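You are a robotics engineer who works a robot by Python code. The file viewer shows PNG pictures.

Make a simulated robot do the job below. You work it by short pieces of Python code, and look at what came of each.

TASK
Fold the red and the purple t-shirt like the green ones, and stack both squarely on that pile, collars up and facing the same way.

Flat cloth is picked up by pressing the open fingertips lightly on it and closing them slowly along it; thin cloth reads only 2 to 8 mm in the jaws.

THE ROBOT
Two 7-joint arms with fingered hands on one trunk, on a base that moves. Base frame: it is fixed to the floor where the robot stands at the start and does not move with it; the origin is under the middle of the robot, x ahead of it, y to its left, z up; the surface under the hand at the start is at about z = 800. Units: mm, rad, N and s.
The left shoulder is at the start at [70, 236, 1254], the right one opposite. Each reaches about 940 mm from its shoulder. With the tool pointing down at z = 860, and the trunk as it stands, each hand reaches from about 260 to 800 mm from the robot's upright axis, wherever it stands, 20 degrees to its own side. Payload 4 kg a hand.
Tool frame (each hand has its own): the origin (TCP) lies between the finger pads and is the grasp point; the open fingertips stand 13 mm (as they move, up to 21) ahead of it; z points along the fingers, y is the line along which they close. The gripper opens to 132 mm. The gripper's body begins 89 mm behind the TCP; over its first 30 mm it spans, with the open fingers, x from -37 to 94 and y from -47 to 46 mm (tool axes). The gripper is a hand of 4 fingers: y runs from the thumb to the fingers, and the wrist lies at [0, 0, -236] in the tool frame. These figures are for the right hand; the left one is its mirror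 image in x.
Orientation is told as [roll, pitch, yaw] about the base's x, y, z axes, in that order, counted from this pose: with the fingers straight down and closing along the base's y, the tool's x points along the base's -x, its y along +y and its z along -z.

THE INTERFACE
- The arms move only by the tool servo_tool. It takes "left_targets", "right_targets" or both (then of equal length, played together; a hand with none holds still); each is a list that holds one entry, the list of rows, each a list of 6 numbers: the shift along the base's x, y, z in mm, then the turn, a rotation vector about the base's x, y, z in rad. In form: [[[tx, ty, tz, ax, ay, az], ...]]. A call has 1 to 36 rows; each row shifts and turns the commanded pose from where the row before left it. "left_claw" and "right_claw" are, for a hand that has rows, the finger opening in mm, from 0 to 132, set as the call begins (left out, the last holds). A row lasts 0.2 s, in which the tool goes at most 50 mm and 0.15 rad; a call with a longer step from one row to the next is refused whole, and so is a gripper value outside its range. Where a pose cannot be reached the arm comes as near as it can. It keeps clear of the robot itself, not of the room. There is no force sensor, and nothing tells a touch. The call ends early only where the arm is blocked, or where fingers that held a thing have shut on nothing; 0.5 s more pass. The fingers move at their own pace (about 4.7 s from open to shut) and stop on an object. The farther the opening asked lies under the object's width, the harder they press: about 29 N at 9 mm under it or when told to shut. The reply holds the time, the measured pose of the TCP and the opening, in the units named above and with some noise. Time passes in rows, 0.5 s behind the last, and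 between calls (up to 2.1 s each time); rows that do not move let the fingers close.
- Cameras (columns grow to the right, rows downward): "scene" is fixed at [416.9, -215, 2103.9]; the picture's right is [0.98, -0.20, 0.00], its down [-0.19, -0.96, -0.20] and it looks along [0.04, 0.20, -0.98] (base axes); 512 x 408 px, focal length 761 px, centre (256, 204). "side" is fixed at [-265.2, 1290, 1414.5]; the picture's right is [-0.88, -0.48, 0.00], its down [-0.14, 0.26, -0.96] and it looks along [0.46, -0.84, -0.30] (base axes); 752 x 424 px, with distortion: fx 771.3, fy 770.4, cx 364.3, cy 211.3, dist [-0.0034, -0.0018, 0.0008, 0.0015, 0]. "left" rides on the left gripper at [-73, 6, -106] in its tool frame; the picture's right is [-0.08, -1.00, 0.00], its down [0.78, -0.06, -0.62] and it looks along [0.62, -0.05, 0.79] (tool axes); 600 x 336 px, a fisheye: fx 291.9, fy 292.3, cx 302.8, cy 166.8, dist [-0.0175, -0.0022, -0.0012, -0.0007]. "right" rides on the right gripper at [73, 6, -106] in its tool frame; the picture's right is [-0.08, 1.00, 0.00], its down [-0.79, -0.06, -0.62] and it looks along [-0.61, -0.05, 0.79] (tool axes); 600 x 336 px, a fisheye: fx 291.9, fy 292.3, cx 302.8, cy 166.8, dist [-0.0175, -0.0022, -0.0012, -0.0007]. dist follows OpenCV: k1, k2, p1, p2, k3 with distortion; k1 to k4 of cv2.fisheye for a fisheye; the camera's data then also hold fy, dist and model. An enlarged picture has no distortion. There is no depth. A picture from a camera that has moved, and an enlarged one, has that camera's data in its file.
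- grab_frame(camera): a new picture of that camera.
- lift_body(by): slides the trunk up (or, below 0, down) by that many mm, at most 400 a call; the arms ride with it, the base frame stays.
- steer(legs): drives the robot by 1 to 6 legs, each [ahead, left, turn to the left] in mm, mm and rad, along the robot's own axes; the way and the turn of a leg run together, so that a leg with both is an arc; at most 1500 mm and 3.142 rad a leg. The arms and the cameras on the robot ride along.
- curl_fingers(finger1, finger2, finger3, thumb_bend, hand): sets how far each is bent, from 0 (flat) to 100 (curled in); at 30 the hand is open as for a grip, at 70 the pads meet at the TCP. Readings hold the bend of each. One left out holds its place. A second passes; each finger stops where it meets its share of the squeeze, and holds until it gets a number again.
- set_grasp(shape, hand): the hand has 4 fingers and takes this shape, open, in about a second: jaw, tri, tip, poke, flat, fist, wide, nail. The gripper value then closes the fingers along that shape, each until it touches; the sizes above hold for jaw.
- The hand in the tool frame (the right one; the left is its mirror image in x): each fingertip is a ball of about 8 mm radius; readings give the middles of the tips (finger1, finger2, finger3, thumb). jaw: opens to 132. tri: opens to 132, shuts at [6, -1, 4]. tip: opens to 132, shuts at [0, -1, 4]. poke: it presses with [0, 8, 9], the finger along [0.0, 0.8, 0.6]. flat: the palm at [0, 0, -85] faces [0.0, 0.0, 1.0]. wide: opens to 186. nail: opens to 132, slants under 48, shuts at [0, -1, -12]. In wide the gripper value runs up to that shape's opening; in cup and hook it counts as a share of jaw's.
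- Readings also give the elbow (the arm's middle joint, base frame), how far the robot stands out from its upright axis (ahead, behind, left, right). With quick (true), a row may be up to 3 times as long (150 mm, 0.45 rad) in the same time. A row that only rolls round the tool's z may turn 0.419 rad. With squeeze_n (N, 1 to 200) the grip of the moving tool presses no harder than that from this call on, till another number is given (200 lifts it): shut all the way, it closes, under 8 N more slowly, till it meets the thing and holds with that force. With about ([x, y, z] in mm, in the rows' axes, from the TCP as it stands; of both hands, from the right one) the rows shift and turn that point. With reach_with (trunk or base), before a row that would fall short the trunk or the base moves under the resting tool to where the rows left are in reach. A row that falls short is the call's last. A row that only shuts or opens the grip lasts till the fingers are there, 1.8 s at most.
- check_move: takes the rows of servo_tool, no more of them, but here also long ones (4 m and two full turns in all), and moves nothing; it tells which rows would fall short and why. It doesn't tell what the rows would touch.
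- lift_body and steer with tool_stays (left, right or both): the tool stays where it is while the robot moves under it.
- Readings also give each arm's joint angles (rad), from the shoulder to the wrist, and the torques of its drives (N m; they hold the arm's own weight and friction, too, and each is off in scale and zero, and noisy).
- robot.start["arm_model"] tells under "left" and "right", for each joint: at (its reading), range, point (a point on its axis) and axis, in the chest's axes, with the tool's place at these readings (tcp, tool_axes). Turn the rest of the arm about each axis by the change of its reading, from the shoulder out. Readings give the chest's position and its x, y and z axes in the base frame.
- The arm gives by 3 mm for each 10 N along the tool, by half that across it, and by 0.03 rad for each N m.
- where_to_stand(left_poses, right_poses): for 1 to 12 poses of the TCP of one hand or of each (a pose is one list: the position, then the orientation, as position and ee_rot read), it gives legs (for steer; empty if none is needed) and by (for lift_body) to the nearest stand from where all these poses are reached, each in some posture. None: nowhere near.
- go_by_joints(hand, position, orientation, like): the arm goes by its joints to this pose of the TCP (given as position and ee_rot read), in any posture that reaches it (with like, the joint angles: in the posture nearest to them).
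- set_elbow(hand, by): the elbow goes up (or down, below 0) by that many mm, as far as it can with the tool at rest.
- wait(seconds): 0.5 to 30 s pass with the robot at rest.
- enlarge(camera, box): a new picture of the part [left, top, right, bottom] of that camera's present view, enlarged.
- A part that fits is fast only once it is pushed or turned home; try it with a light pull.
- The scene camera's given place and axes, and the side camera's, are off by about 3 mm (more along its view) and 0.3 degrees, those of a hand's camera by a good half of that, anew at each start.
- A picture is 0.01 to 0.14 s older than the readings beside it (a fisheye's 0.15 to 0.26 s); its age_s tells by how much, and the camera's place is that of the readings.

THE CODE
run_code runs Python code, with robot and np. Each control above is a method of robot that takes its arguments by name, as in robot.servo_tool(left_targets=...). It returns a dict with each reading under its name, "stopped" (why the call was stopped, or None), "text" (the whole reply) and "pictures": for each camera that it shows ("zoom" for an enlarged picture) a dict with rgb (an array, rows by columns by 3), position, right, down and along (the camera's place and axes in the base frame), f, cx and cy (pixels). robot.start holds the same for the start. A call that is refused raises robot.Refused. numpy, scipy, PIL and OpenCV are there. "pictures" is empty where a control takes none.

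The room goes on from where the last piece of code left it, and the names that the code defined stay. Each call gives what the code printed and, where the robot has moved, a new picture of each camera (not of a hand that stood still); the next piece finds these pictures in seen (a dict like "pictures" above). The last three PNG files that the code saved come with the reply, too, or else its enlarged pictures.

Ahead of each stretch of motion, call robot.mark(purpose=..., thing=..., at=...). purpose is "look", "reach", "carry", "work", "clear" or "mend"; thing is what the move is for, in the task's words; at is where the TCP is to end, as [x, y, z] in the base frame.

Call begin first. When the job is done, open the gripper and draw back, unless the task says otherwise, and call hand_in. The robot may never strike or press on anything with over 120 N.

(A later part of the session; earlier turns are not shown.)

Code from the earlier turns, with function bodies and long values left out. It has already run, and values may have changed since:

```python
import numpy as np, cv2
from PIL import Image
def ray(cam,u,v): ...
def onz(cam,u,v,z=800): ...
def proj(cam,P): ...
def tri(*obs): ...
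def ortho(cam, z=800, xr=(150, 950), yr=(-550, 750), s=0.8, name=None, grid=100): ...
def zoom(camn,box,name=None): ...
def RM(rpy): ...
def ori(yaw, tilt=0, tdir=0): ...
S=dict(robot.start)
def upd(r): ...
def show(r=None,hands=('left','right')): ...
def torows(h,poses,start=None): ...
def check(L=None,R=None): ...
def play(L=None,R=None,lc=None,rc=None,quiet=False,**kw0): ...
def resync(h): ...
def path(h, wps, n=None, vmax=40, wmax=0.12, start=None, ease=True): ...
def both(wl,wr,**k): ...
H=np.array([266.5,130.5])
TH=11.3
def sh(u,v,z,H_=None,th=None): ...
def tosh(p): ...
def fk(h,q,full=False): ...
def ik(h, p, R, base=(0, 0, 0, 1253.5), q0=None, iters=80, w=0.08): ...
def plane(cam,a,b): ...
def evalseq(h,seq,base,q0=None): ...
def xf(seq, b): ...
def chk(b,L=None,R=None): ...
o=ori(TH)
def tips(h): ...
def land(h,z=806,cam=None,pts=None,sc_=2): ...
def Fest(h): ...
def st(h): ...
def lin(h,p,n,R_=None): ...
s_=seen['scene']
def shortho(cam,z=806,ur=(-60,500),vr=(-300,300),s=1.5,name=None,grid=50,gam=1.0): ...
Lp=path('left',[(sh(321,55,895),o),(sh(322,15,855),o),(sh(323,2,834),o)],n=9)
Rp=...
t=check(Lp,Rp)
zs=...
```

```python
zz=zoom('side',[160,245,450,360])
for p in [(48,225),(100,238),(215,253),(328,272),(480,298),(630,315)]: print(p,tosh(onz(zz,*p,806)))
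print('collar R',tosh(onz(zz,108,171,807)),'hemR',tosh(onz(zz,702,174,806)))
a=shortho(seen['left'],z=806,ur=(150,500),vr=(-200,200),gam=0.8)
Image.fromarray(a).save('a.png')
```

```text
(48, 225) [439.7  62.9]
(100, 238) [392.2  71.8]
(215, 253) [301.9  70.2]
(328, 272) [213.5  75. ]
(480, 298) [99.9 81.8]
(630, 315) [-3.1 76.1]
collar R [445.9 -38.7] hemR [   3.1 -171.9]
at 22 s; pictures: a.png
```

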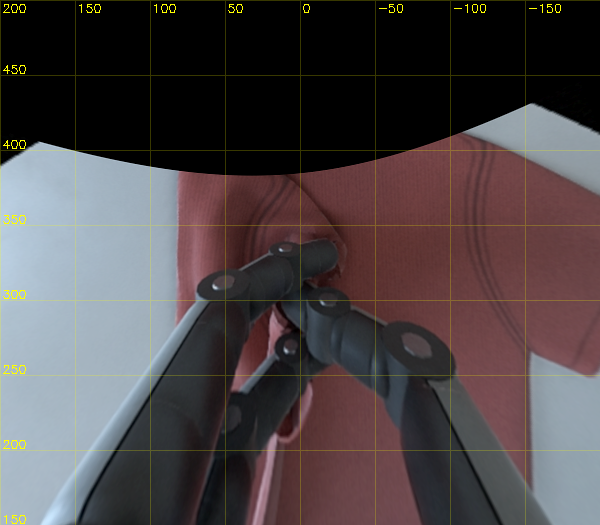

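```python
Lp=path('left',[(sh(322,24,848),o),(sh(321,43,836),o)],n=6)
r=play(Lp,None)
zs=zoom('scene',[90,10,400,280]); shortho(zs,name='a.png',gam=0.8)
zoom('side',[160,245,450,360],'b.png')
shortho(seen['left'],z=806,ur=(150,500),vr=(-200,200),gam=0.8,name='c.png') if False else None
```

```text
left [572.1 234.7 836.9] err [-0.8 -0.9  0.9] [ 0.003 -0.004  0.002] open 0.0 tq [22.07, 0.17, 5.41, -3.28, 0.06, 0.02, 0.07]
at 25 s; pictures: scene, left, side, a.png, b.png
```

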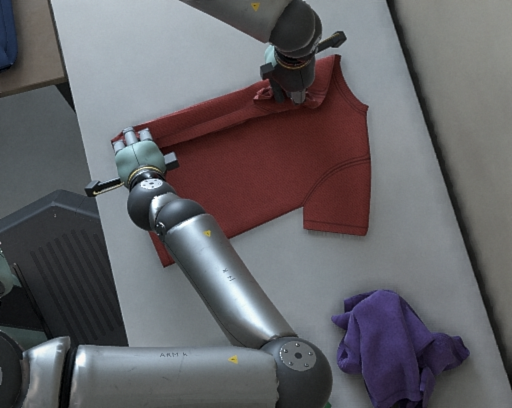

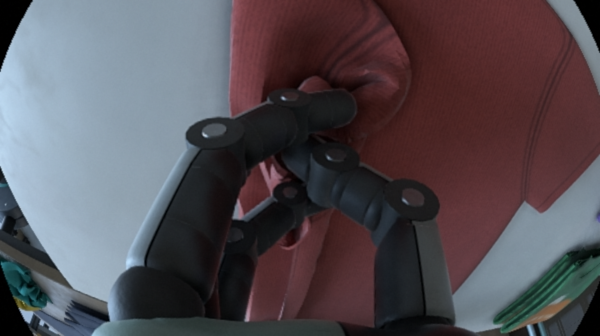

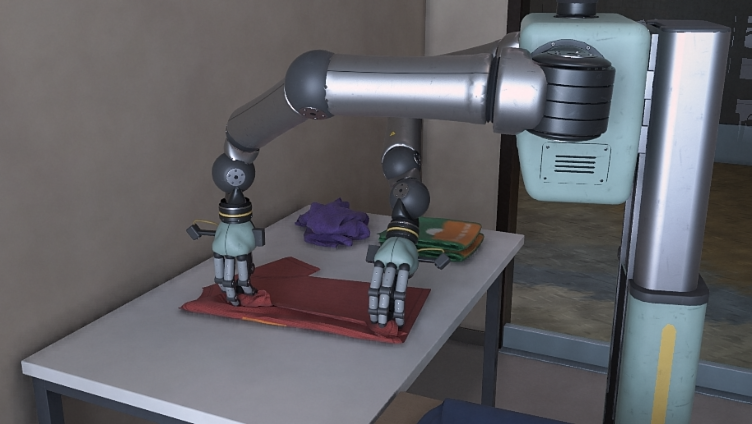

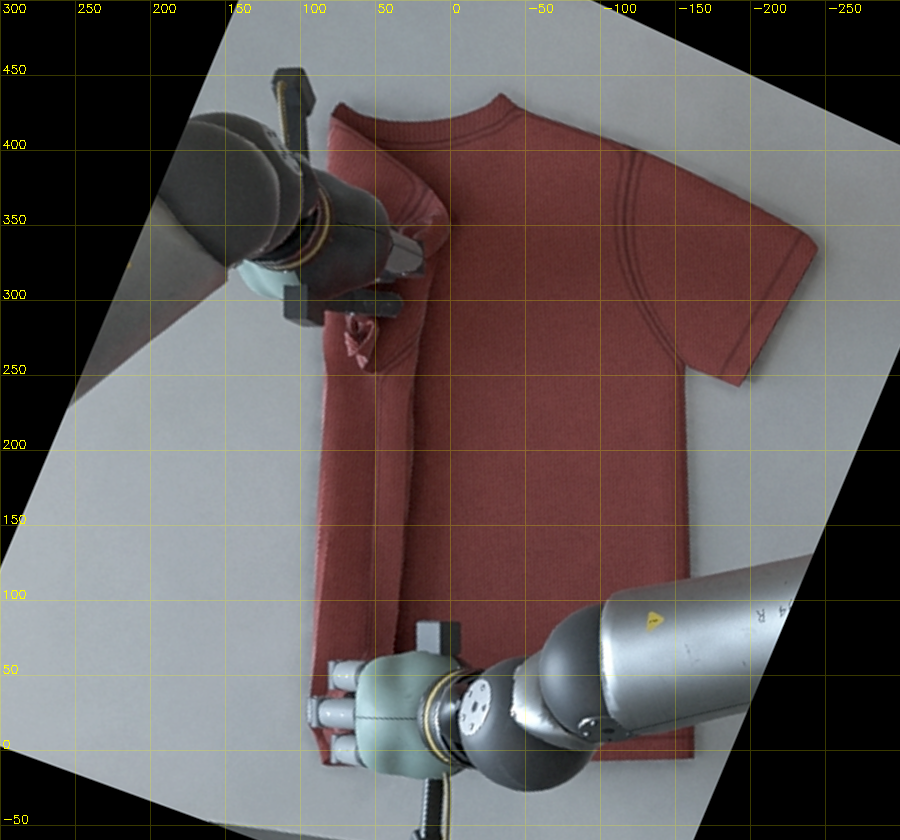

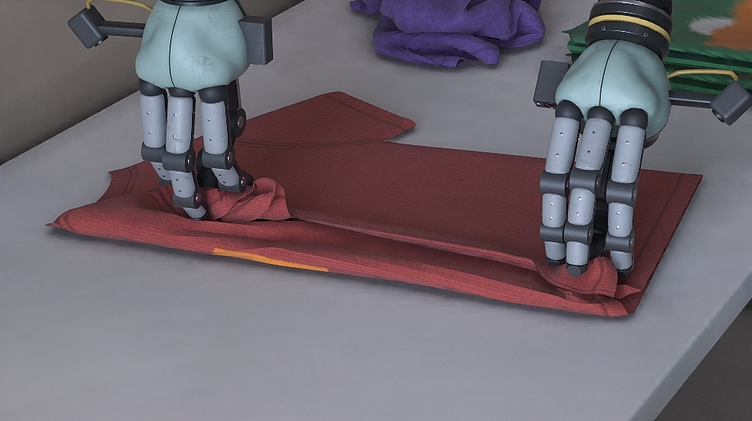

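```python
robot.mark(purpose='mend',thing='left fold of the red t-shirt, too deep at the shoulder',at=[float(x) for x in sh(322,42,836)])
Lp=path('left',[(sh(322,65,872),o),(sh(323,105,888),o),(sh(324,135,884),o)],n=8)
r=play(Lp,None)
zs=zoom('scene',[90,10,400,280]); shortho(zs,name='a.png',gam=0.8)
zz=zoom('side',[160,245,450,360],'b.png')
```

```text
left [556.8 325.1 885. ] err [-1.  -1.3  1. ] [ 0.003 -0.004 -0.   ] open 0.0 tq [21.99, -0.46, 5.93, -3.78, -0.04, -0.11, 0.09]
at 28 s; pictures: scene, left, side, a.png, b.png
```

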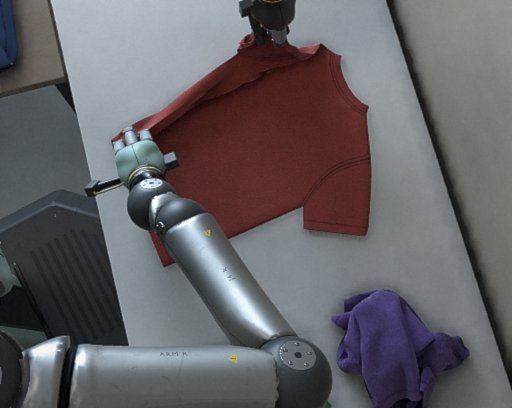

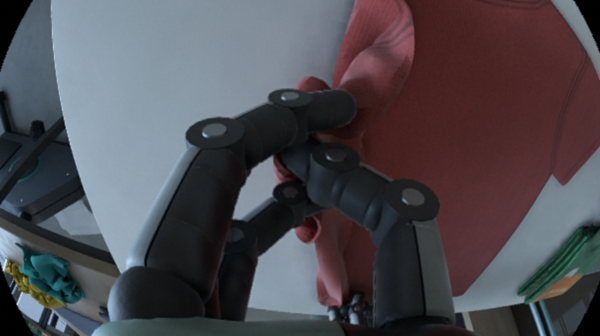

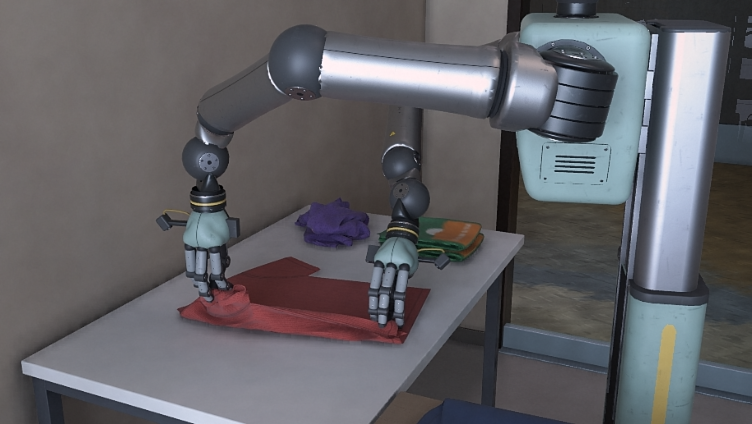

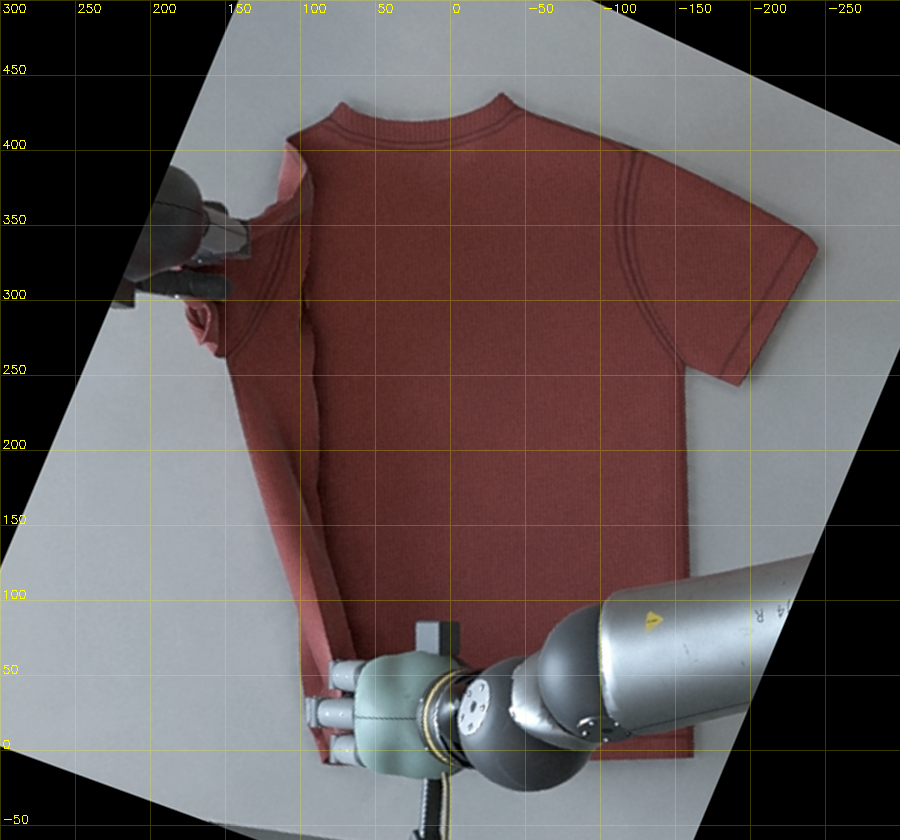

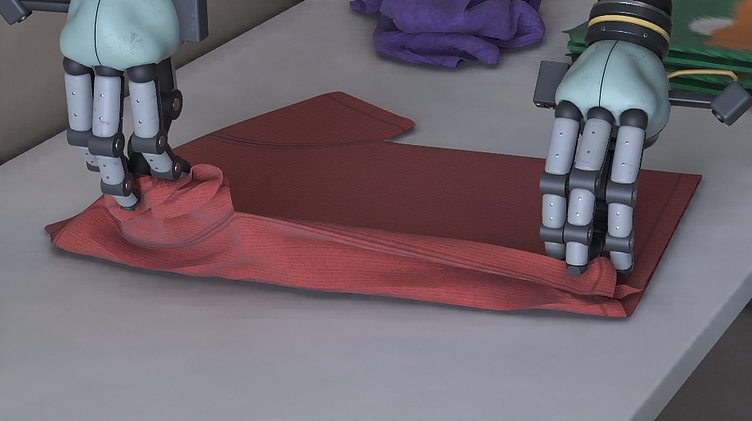

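```python
robot.mark(purpose='work',thing='fold the left side of the red t-shirt',at=[float(x) for x in sh(322,40,838)])
Lp=path('left',[(sh(324,100,880),o),(sh(324,65,862),o),(sh(324,42,840),o)],n=8)
r=play(Lp,None)
zs=zoom('scene',[90,10,400,280]); shortho(zs,name='a.png',gam=0.8)
zz=zoom('side',[160,245,450,360],'b.png')
```

```text
left [575.7 233.3 840.9] err [-0.3 -1.9  0.9] [ 0.002 -0.002  0.002] open 0.0 tq [22.34, 0.36, 5.36, -3.67, 0.08, -0.15, 0.06]
at 30 s; pictures: scene, left, side, a.png, b.png
```

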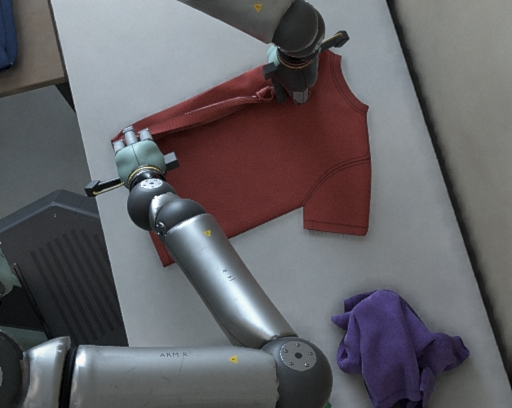

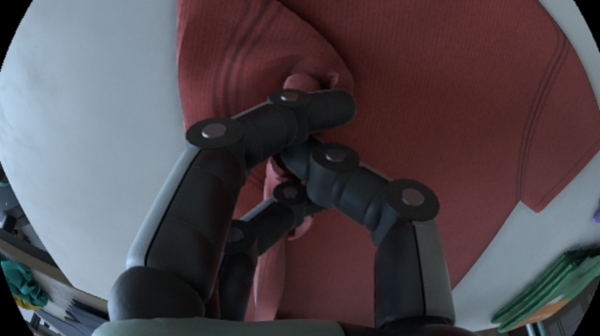

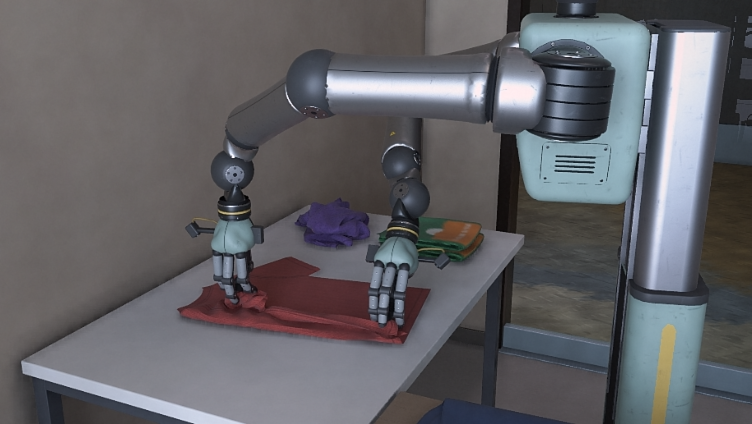

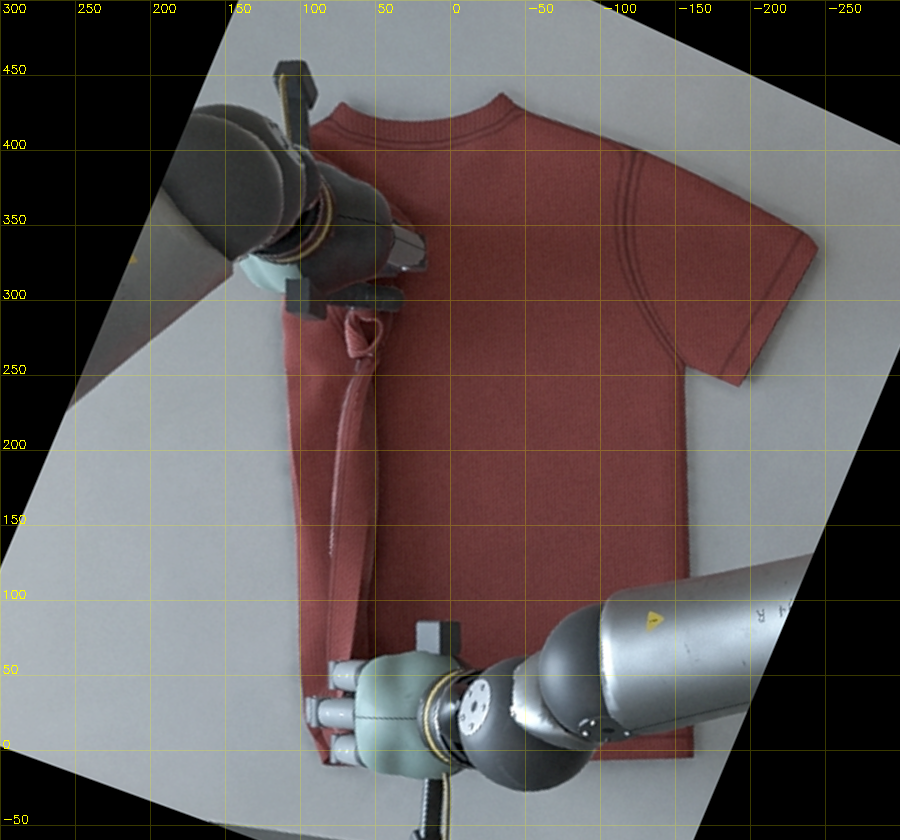

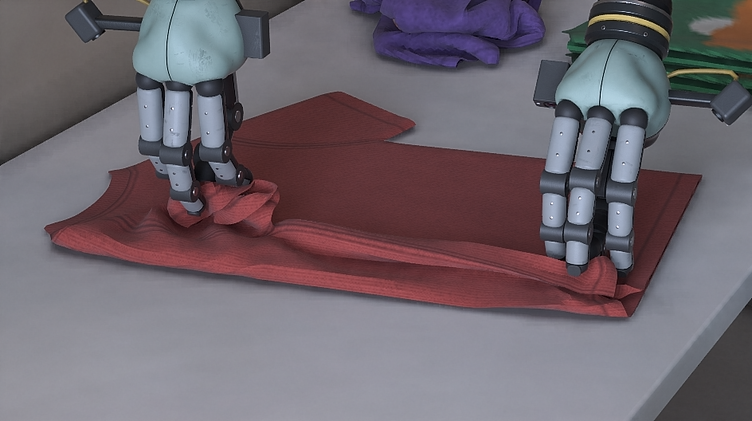

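```python
play(lin('left',sh(324,25,838),3),lin('right',sh(30,47,834),3),quiet=True)
robot.mark(purpose='clear',thing='red t-shirt, left flap',at=[float(x) for x in sh(324,15,842)])
r=play(lin('left',sh(324,18,841),9),lin('right',sh(30,43,839),9),lc=50,rc=46)
zs=zoom('scene',[90,10,400,280]); shortho(zs,name='a.png',gam=0.8)
zz=zoom('side',[160,245,450,360],'b.png')
```

```text
left [579.9 210.1 841. ] err [-0.8 -1.5  0. ] [ 0.002 -0.002  0.002] open 50.2 tq [21.16, 0.03, 4.55, -4.59, -0.04, -0.02, 0.19]
right [285.8 179.4 841.4] err [-1.7  0.9  2.4] [ 0.    -0.002  0.004] open 20.0 tq [13.66, 1.58, 4.59, 3.78, -0.06, 0.03, 0.15]
at 34 s; pictures: scene, right, left, side, a.png, b.png
```

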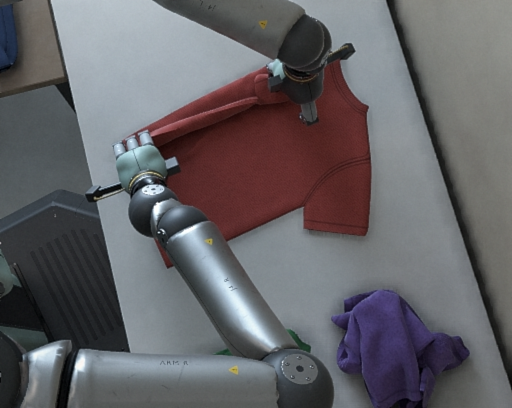

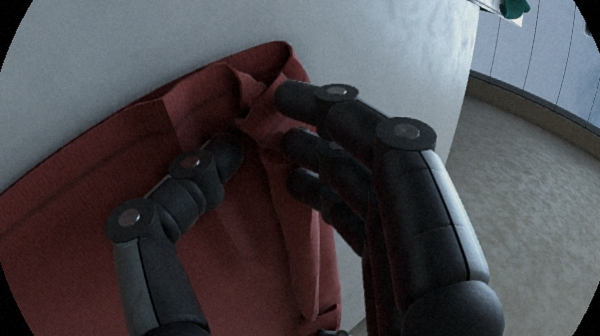

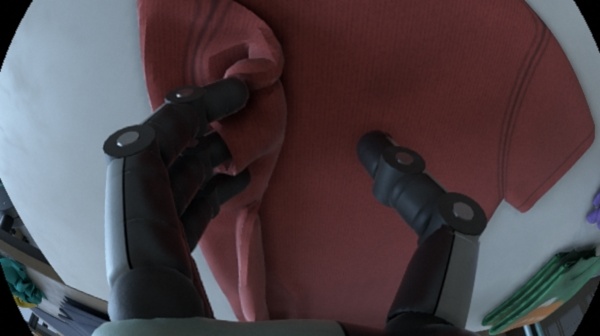

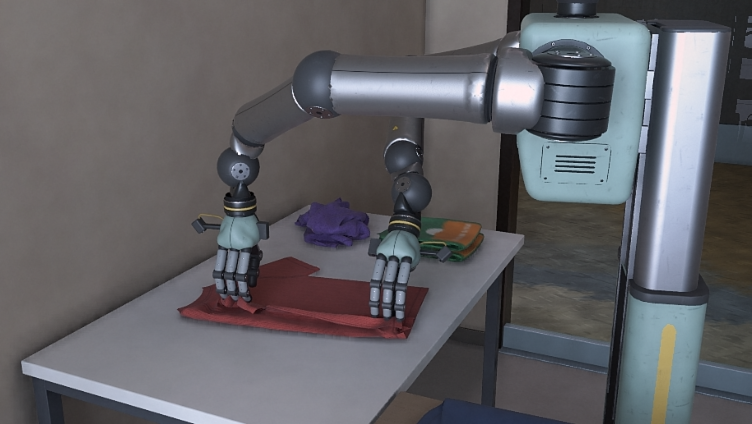

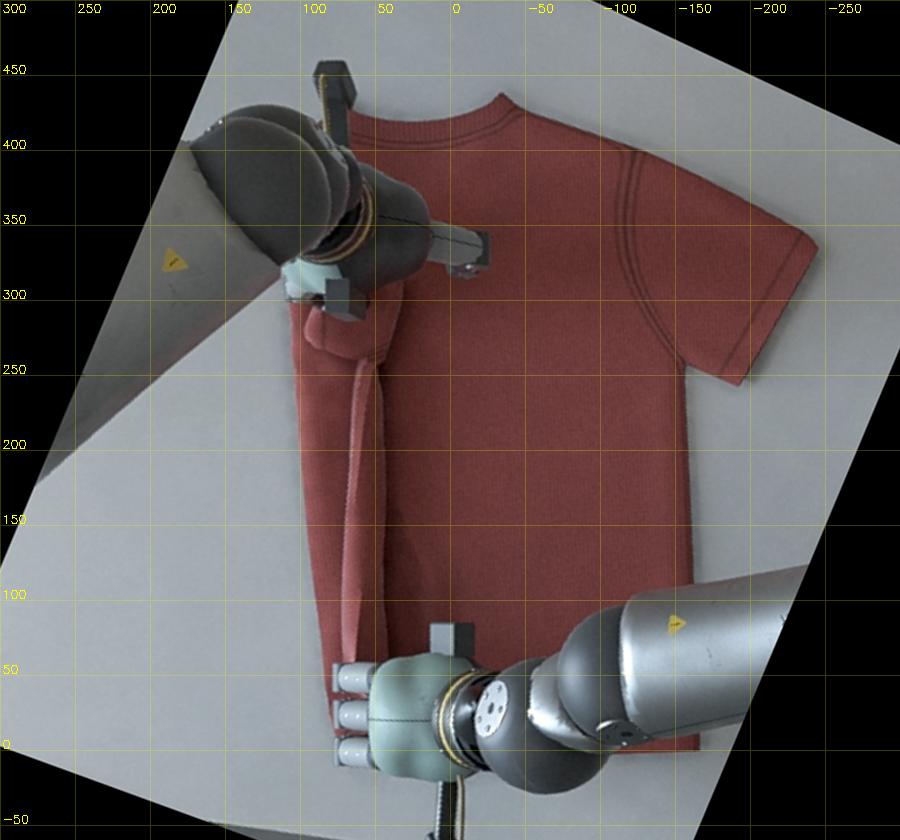

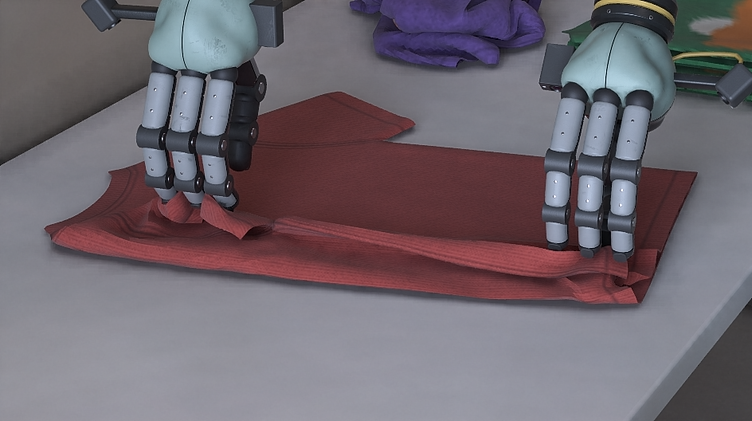

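```python
print(S['right_fingertips'],S['right_bend']); print([np.r_[tosh(t),t[2].round()] for t in tips('right')]); print([np.r_[tosh(t),t[2].round()] for t in tips('left')])
a=zoom('right',[150,20,400,336]);b_=zoom('left',[120,0,340,336])
Image.fromarray((255*(np.hstack([a['rgb'],b_['rgb']])/255.)**0.7).astype(np.uint8)).save('a.png')
zoom('side',[170,280,300,335],'b.png');zoom('side',[310,295,440,350],'c.png');
```

```text
[[22.8, -0.4, 4.7], [0.4, -1.3, 5.4], [-22.6, -1.3, 4.2], [0.3, -35.8, 2.7]] [73.0, 73.0, 73.0, 53.0]
[array([  5.7,  46.9, 838. ]), array([ 28.1,  46.8, 837. ]), array([ 51.1,  46.1, 837. ]), array([ 28.4,  19.4, 815. ])]
[array([346. ,  50.1, 836. ]), array([322.5,  50.8, 836. ]), array([300. ,  49.3, 836. ]), array([322.7, -18.5, 837. ])]
at 34 s; pictures: a.png, b.png, c.png
```

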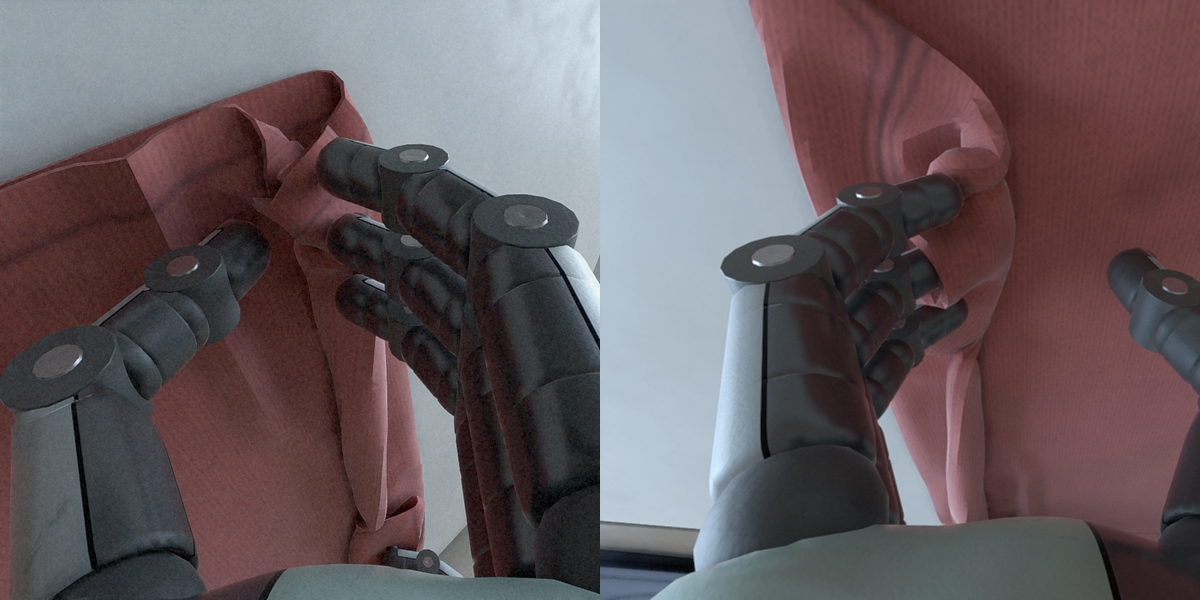

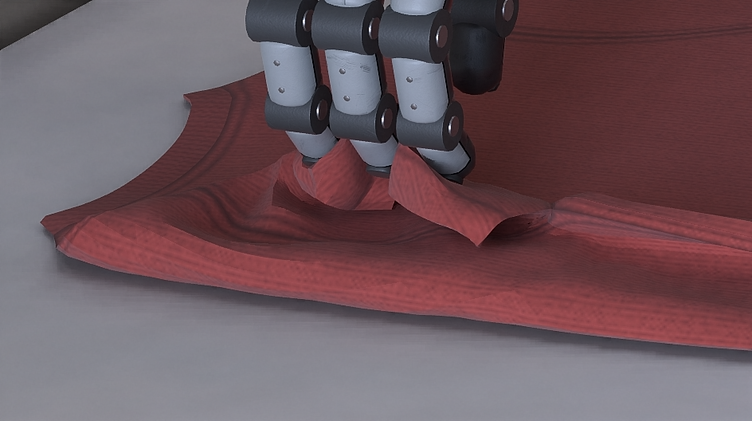

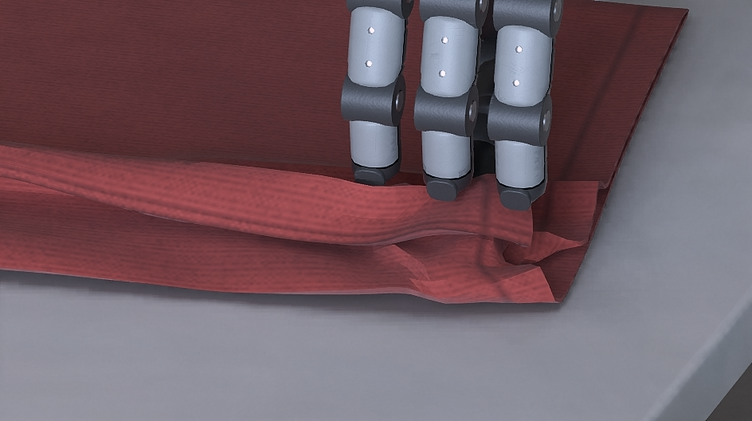

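```python
Lp=path('left',[(sh(322,22,875),o)],n=6)
Rp=path('right',[(sh(32,43,856),ori(TH,32,TH-90)),(sh(35,45,872),ori(TH,10,TH-90))],n=6)
r=play(Lp,Rp,lc=70,rc=70)
zs=zoom('scene',[90,10,400,280]); shortho(zs,name='a.png',gam=0.8)
zz=zoom('side',[160,245,450,360],'b.png')
```

```text
left [577.3 214.  875.6] err [-0.6 -1.2  0.6] [ 0.003 -0.004  0.002] open 69.1 tq [21.05, 0.55, 5.12, -3.66, 0.05, -0.04, -0.01]
right [291.1 181.4 873.5] err [-0.9 -0.1  1.5] [-0.003 -0.001  0.001] open 69.4 tq [16.8, 0.89, 7.03, 1.08, 0.43, -0.03, -0.02]
at 36 s; pictures: scene, right, left, side, a.png, b.png
```

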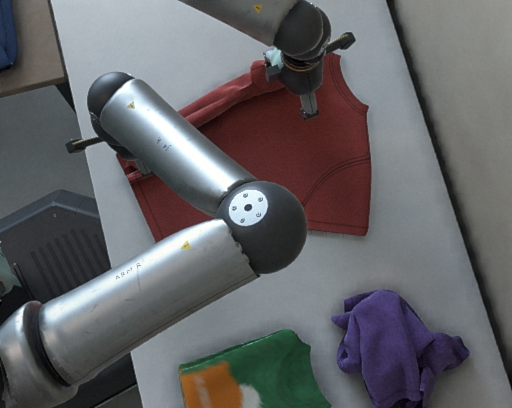

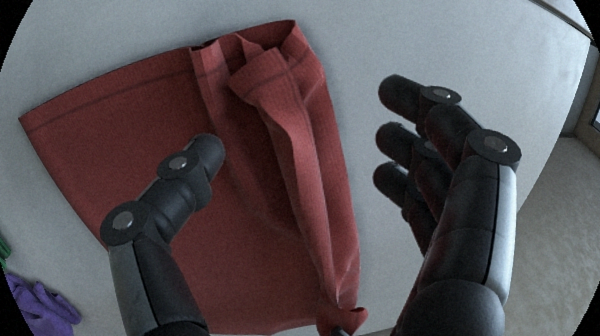

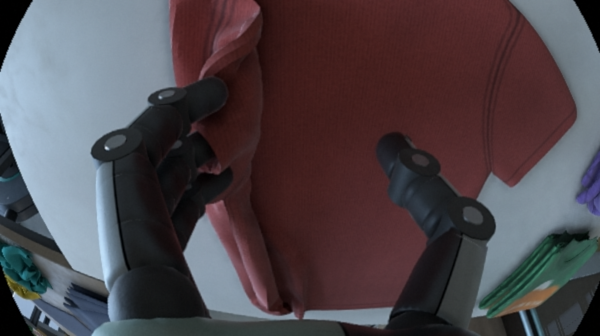

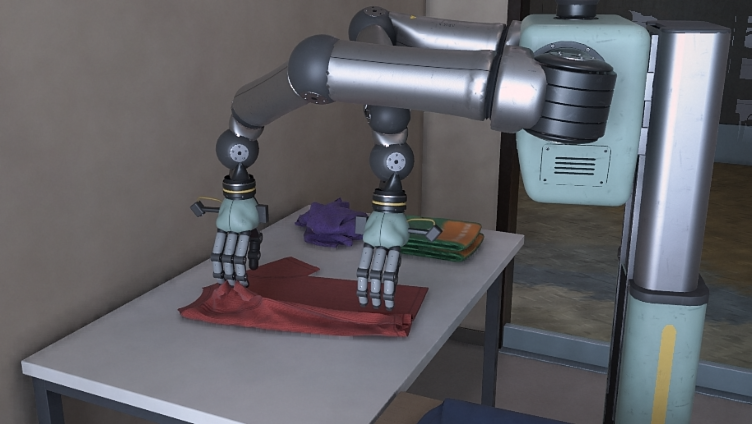

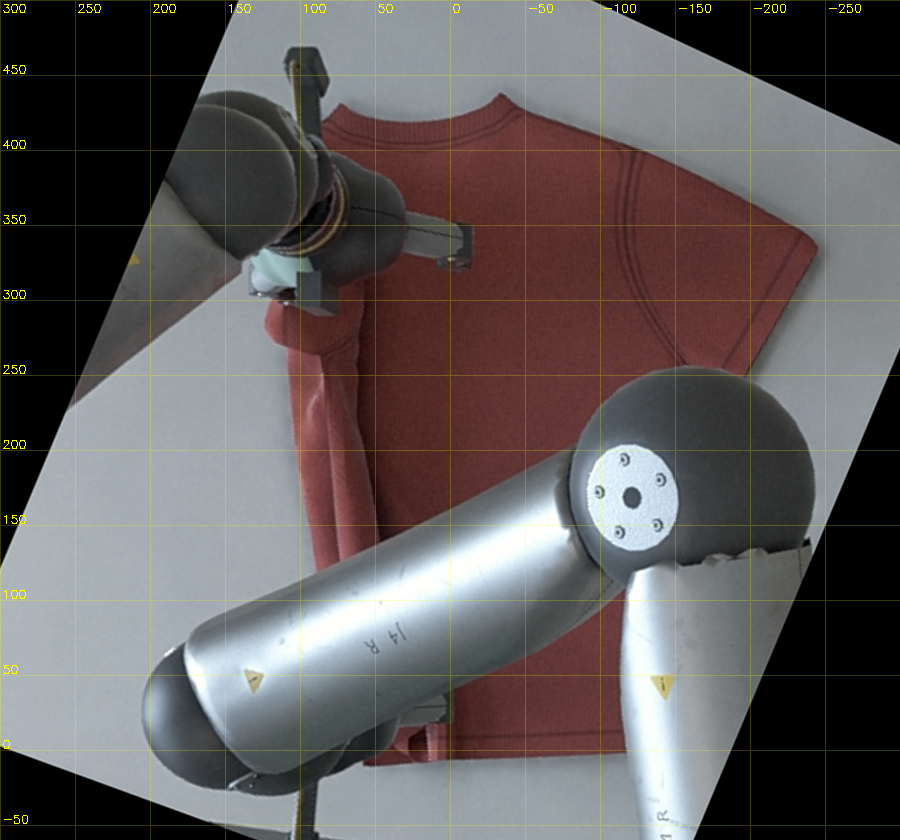

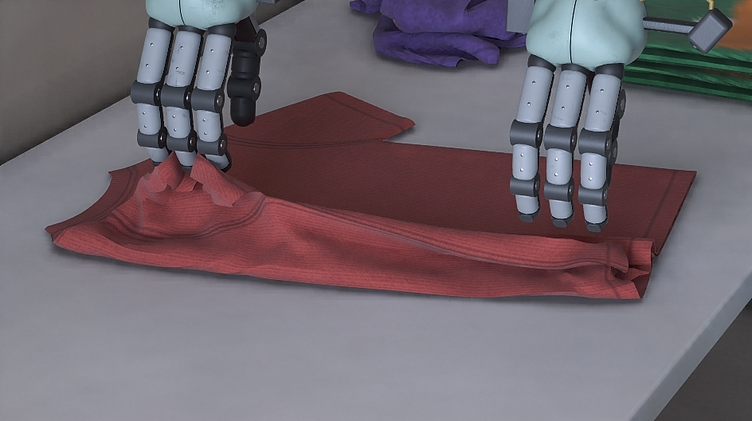

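```python
def G(im,g=0.7): return (255*(im/255.)**g).astype(np.uint8)
za=zoom('right',[170,0,370,200]); Image.fromarray(G(za['rgb'])).save('a.png')
zb=zoom('side',[330,300,430,350],'b.png')
zc=zoom('side',[190,270,280,325],'c.png')
```

```text
at 36 s; pictures: a.png, b.png, c.png
```

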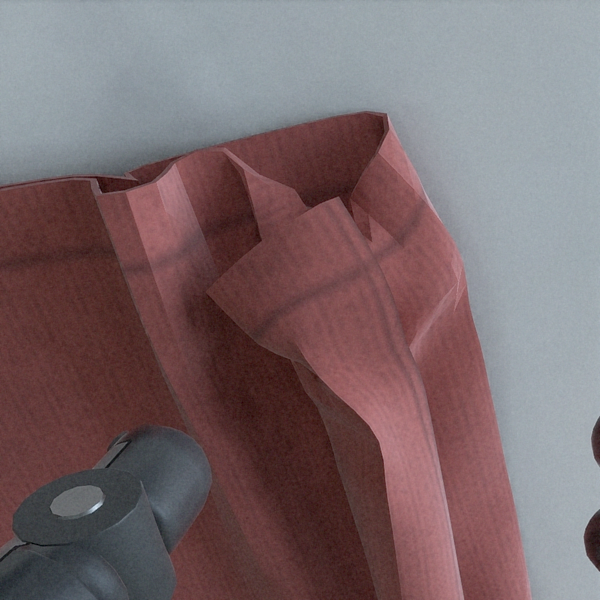

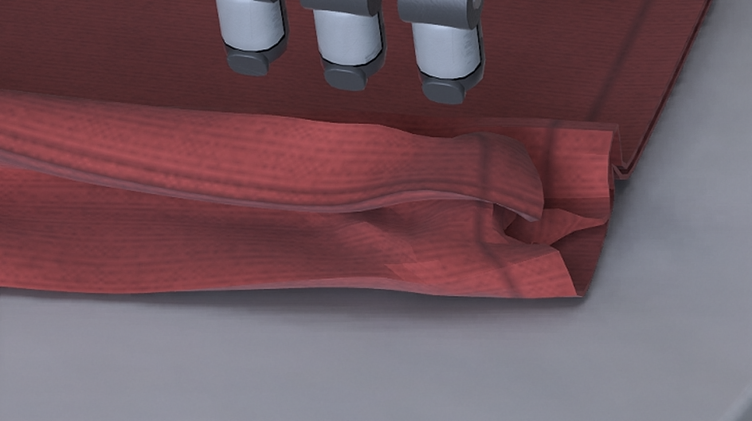

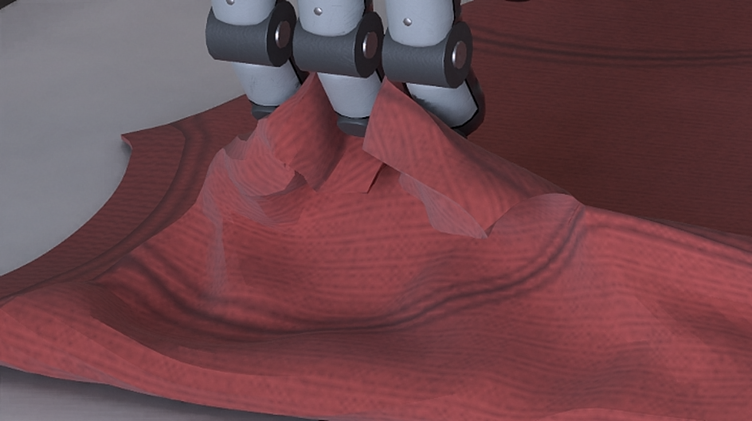

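```python
def trs(*o):
    p,e=tri(*o); return np.r_[tosh(p),p[2]],e
print('corner',trs((za,338,197),(zb,541,219)))
print('bend',trs((za,208,292),(zb,528,148)))
print('fold',trs((za,386,114),(zb,581,296)))
print('pleat',trs((za,92,180),(zb,616,124)))
for uv in [(400,320),(430,430),(455,590)]:
    print([np.r_[tosh(onz(za,*uv,z)),z] for z in (810,820,830)])
for uv in [(480,197),(350,211),(150,190),(0,163)]:
    print('side',[np.r_[tosh(onz(zb,*uv,z)),z] for z in (810,820,830)])
```

```text
corner (array([  4.5,  41.7, 819.7]), [3.4, 3.4])
bend (array([ 17.5,  10.7, 822.7]), [1.5, 1.5])
fold (array([ -8.4,  54.8, 808.3]), [3.0, 3.0])
pleat (array([ -3.9,  -4.3, 824.8]), [5.0, 5.0])
[array([ 33.9,  53.2, 810. ]), array([ 29.6,  51.9, 820. ]), array([ 25.3,  50.6, 830. ])]
[array([ 67. ,  58.8, 810. ]), array([ 60.8,  57.2, 820. ]), array([ 54.5,  55.6, 830. ])]
[array([130.2,  63.4, 810. ]), array([120.2,  61.6, 820. ]), array([110.2,  59.7, 830. ])]
side [array([ 30. ,  13.5, 810. ]), array([ 24.6,  33.8, 820. ]), array([ 19.3,  54.2, 830. ])]
side [array([ 57.6,  30.1, 810. ]), array([ 51.8,  50.2, 820. ]), array([ 46. ,  70.2, 830. ])]
side [array([106.8,  33.3, 810. ]), array([100.2,  53.2, 820. ]), array([ 93.6,  73.2, 830. ])]
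side [array([146.4,  29.6, 810. ]), array([139.1,  49.7, 820. ]), array([131.8,  69.7, 830. ])]
at 36 s; pictures: none, as the robot has not moved
```

```python
robot.mark(purpose='mend',thing='pleated left hem corner of the red t-shirt',at=[float(x) for x in sh(20,46,824)])
r=robot.set_grasp(shape='tip',hand='right'); upd(r); print(S['right_fingertips'],S['right_opening'])
Rp=path('right',[(sh(20,46,848),o)],n=16)
r=play(None,Rp,rc=22); print(S['right_fingertips'],S['right_bend'])
```

```text
[[23.3, 99.7, -9.7], [-0.3, 73.1, 5.6], [-23.5, 95.8, -7.4], [0.6, -72.7, 3.8]] 131.2
right [276.6 179.8 848.6] err [-0.5  0.3  0.6] [-0.002  0.002  0.002] open 20.9 tq [15.75, 1.76, 6.97, 0.51, 0.11, 0.1, 0.02]
[[23.2, 102.1, -12.4], [-0.4, 18.8, 4.9], [-23.0, 101.4, -11.1], [0.1, -21.2, 4.1]] [1.0, 64.0, 1.0, 63.0]
at 41 s; pictures: scene, right, side
```

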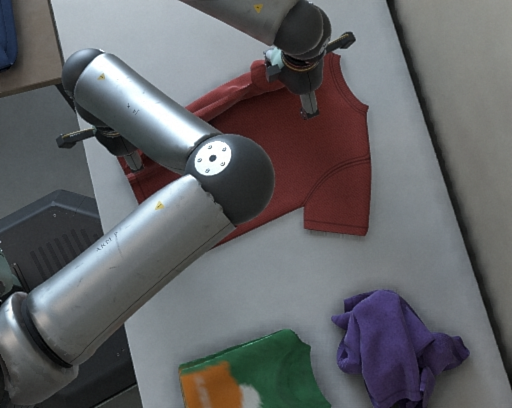

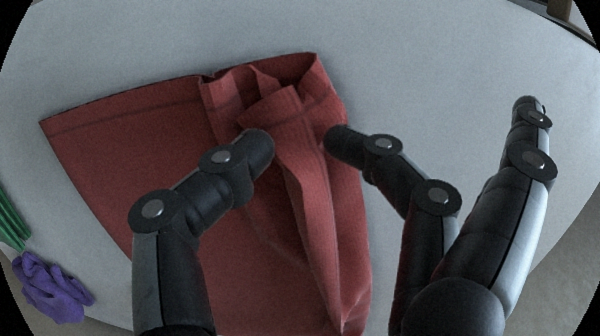

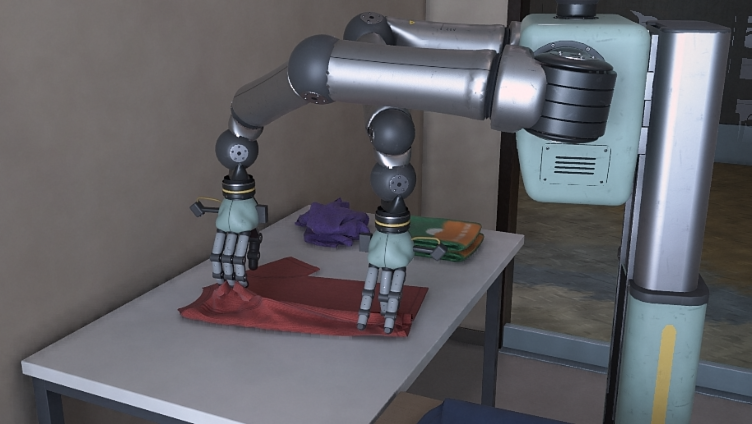

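```python
Image.fromarray(G(land('right',818))).save('a.png')
zb=zoom('side',[330,280,440,350],'b.png')
```

```text
at 41 s; pictures: a.png, b.png
```

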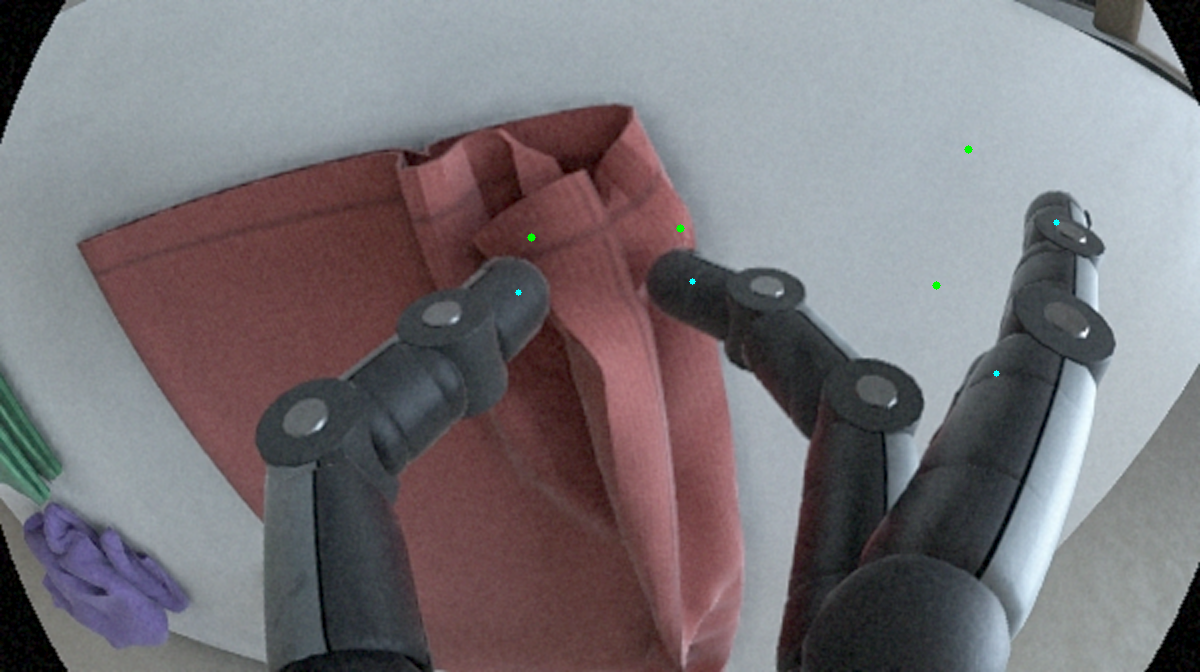

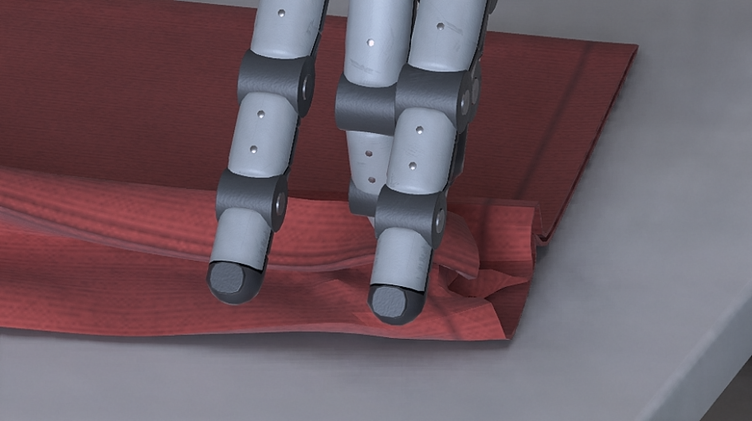

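```python
play(None,path('right',[(sh(22,42,824),o)],n=5),quiet=True); st('right')
Rp=lin('right',sh(22,37,824),4); Rp+=[Rp[-1]]*2
play(None,Rp,rc=0,quiet=True); st('right'); print(S['right_fingertips'])
za=zoom('right',[170,20,390,240]); 
play(None,path('right',[(sh(22,55,850),o)],n=5))
zb=zoom('right',[170,20,390,240]); Image.fromarray(G(np.hstack([za['rgb'],zb['rgb']]))).save('a.png')
zb=zoom('side',[330,280,440,350],'b.png')
```

```text
right cmd z 824.0 err [-0.7  0.3  1.1] tipz [-12.4   4.9 -11.1   4.1] op 20.9 tq [16.02, 1.65, 7.45, 0.96, 0.05, -0.07]
right cmd z 824.0 err [-0.7  0.2  1.4] tipz [-8.3  7.8 -8.3  4.2] op 0.0 tq [15.89, 0.44, 7.06, 1.37, -0.02, 0.1]
[[23.2, 98.4, -8.3], [0.0, 9.3, 7.8], [-22.6, 98.0, -8.3], [0.0, -9.2, 4.2]]
right [276.9 188.3 850.1] err [-0.4 -0.4  0.1] [-0.002 -0.     0.002] open 0.0 tq [16.03, 1.46, 7.32, 0.76, 0.04, 0.16, 0.06]
at 46 s; pictures: scene, right, side, a.png, b.png
```

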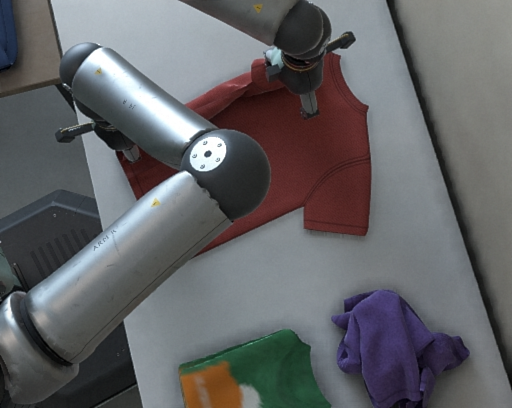

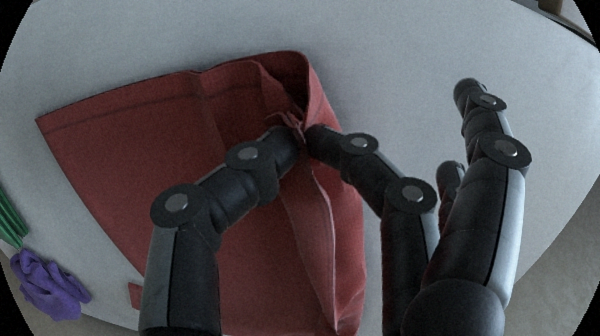

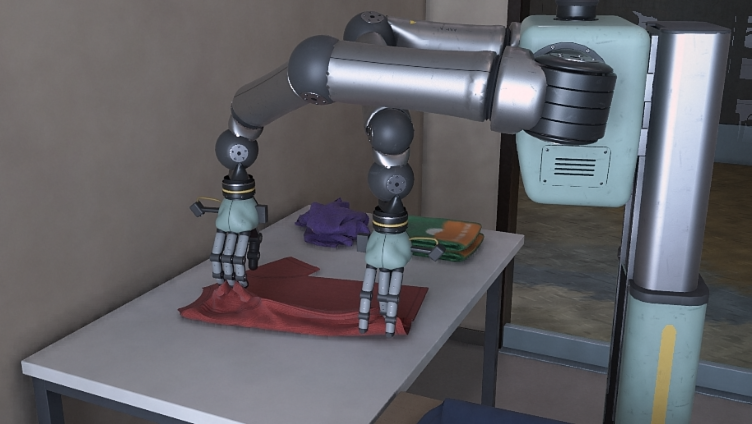

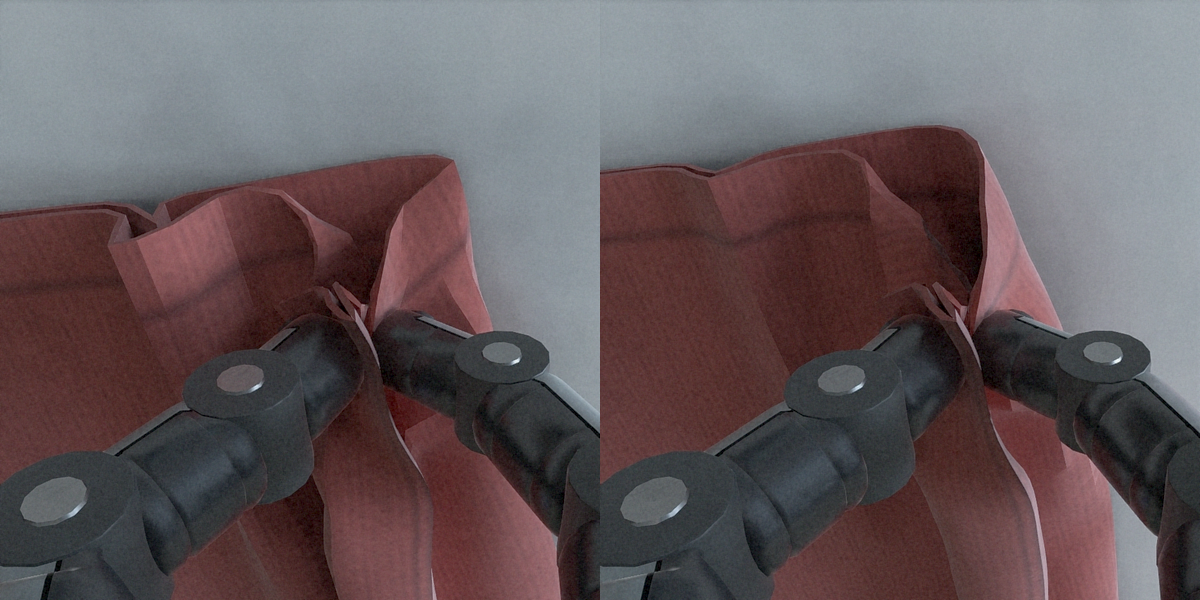

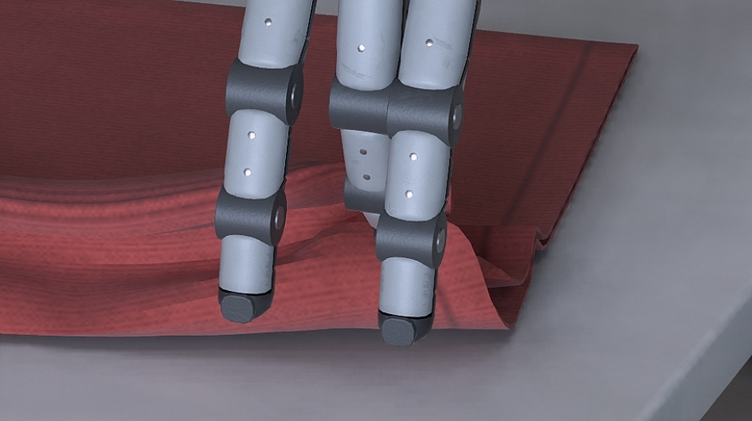

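```python
Rp=path('right',[(sh(20,95,858),o),(sh(18,135,842),o)],n=8)
Lp=path('left',[(sh(324,55,892),o),(sh(324,95,892),o)],n=8)
t=check(Lp,Rp); print(t.split('\n')[0])
if 'every' in t:
    play(Lp,Rp)
    zs=zoom('scene',[90,10,400,280]); shortho(zs,name='a.png',gam=0.8)
    zz=zoom('side',[160,245,450,360],'b.png')
    za=zoom('right',[100,0,420,280]); Image.fromarray(G(za['rgb'])).save('c.png')
```

```text
every row is in reach
left [565.5 285.8 892.3] err [-0.1 -1.3  0.3] [ 0.001 -0.004 -0.   ] open 69.1 tq [21.87, 0.2, 5.66, -4.13, -0.02, -0.05, 0.09]
right [256.3 267.2 842.4] err [-1.4  0.8  0.4] [0.004 0.001 0.002] open 0.0 tq [15.72, 1.9, 7.81, 0.09, 0.0, 0.12, 0.15]
at 49 s; pictures: scene, right, left, side, a.png, b.png, c.png
```

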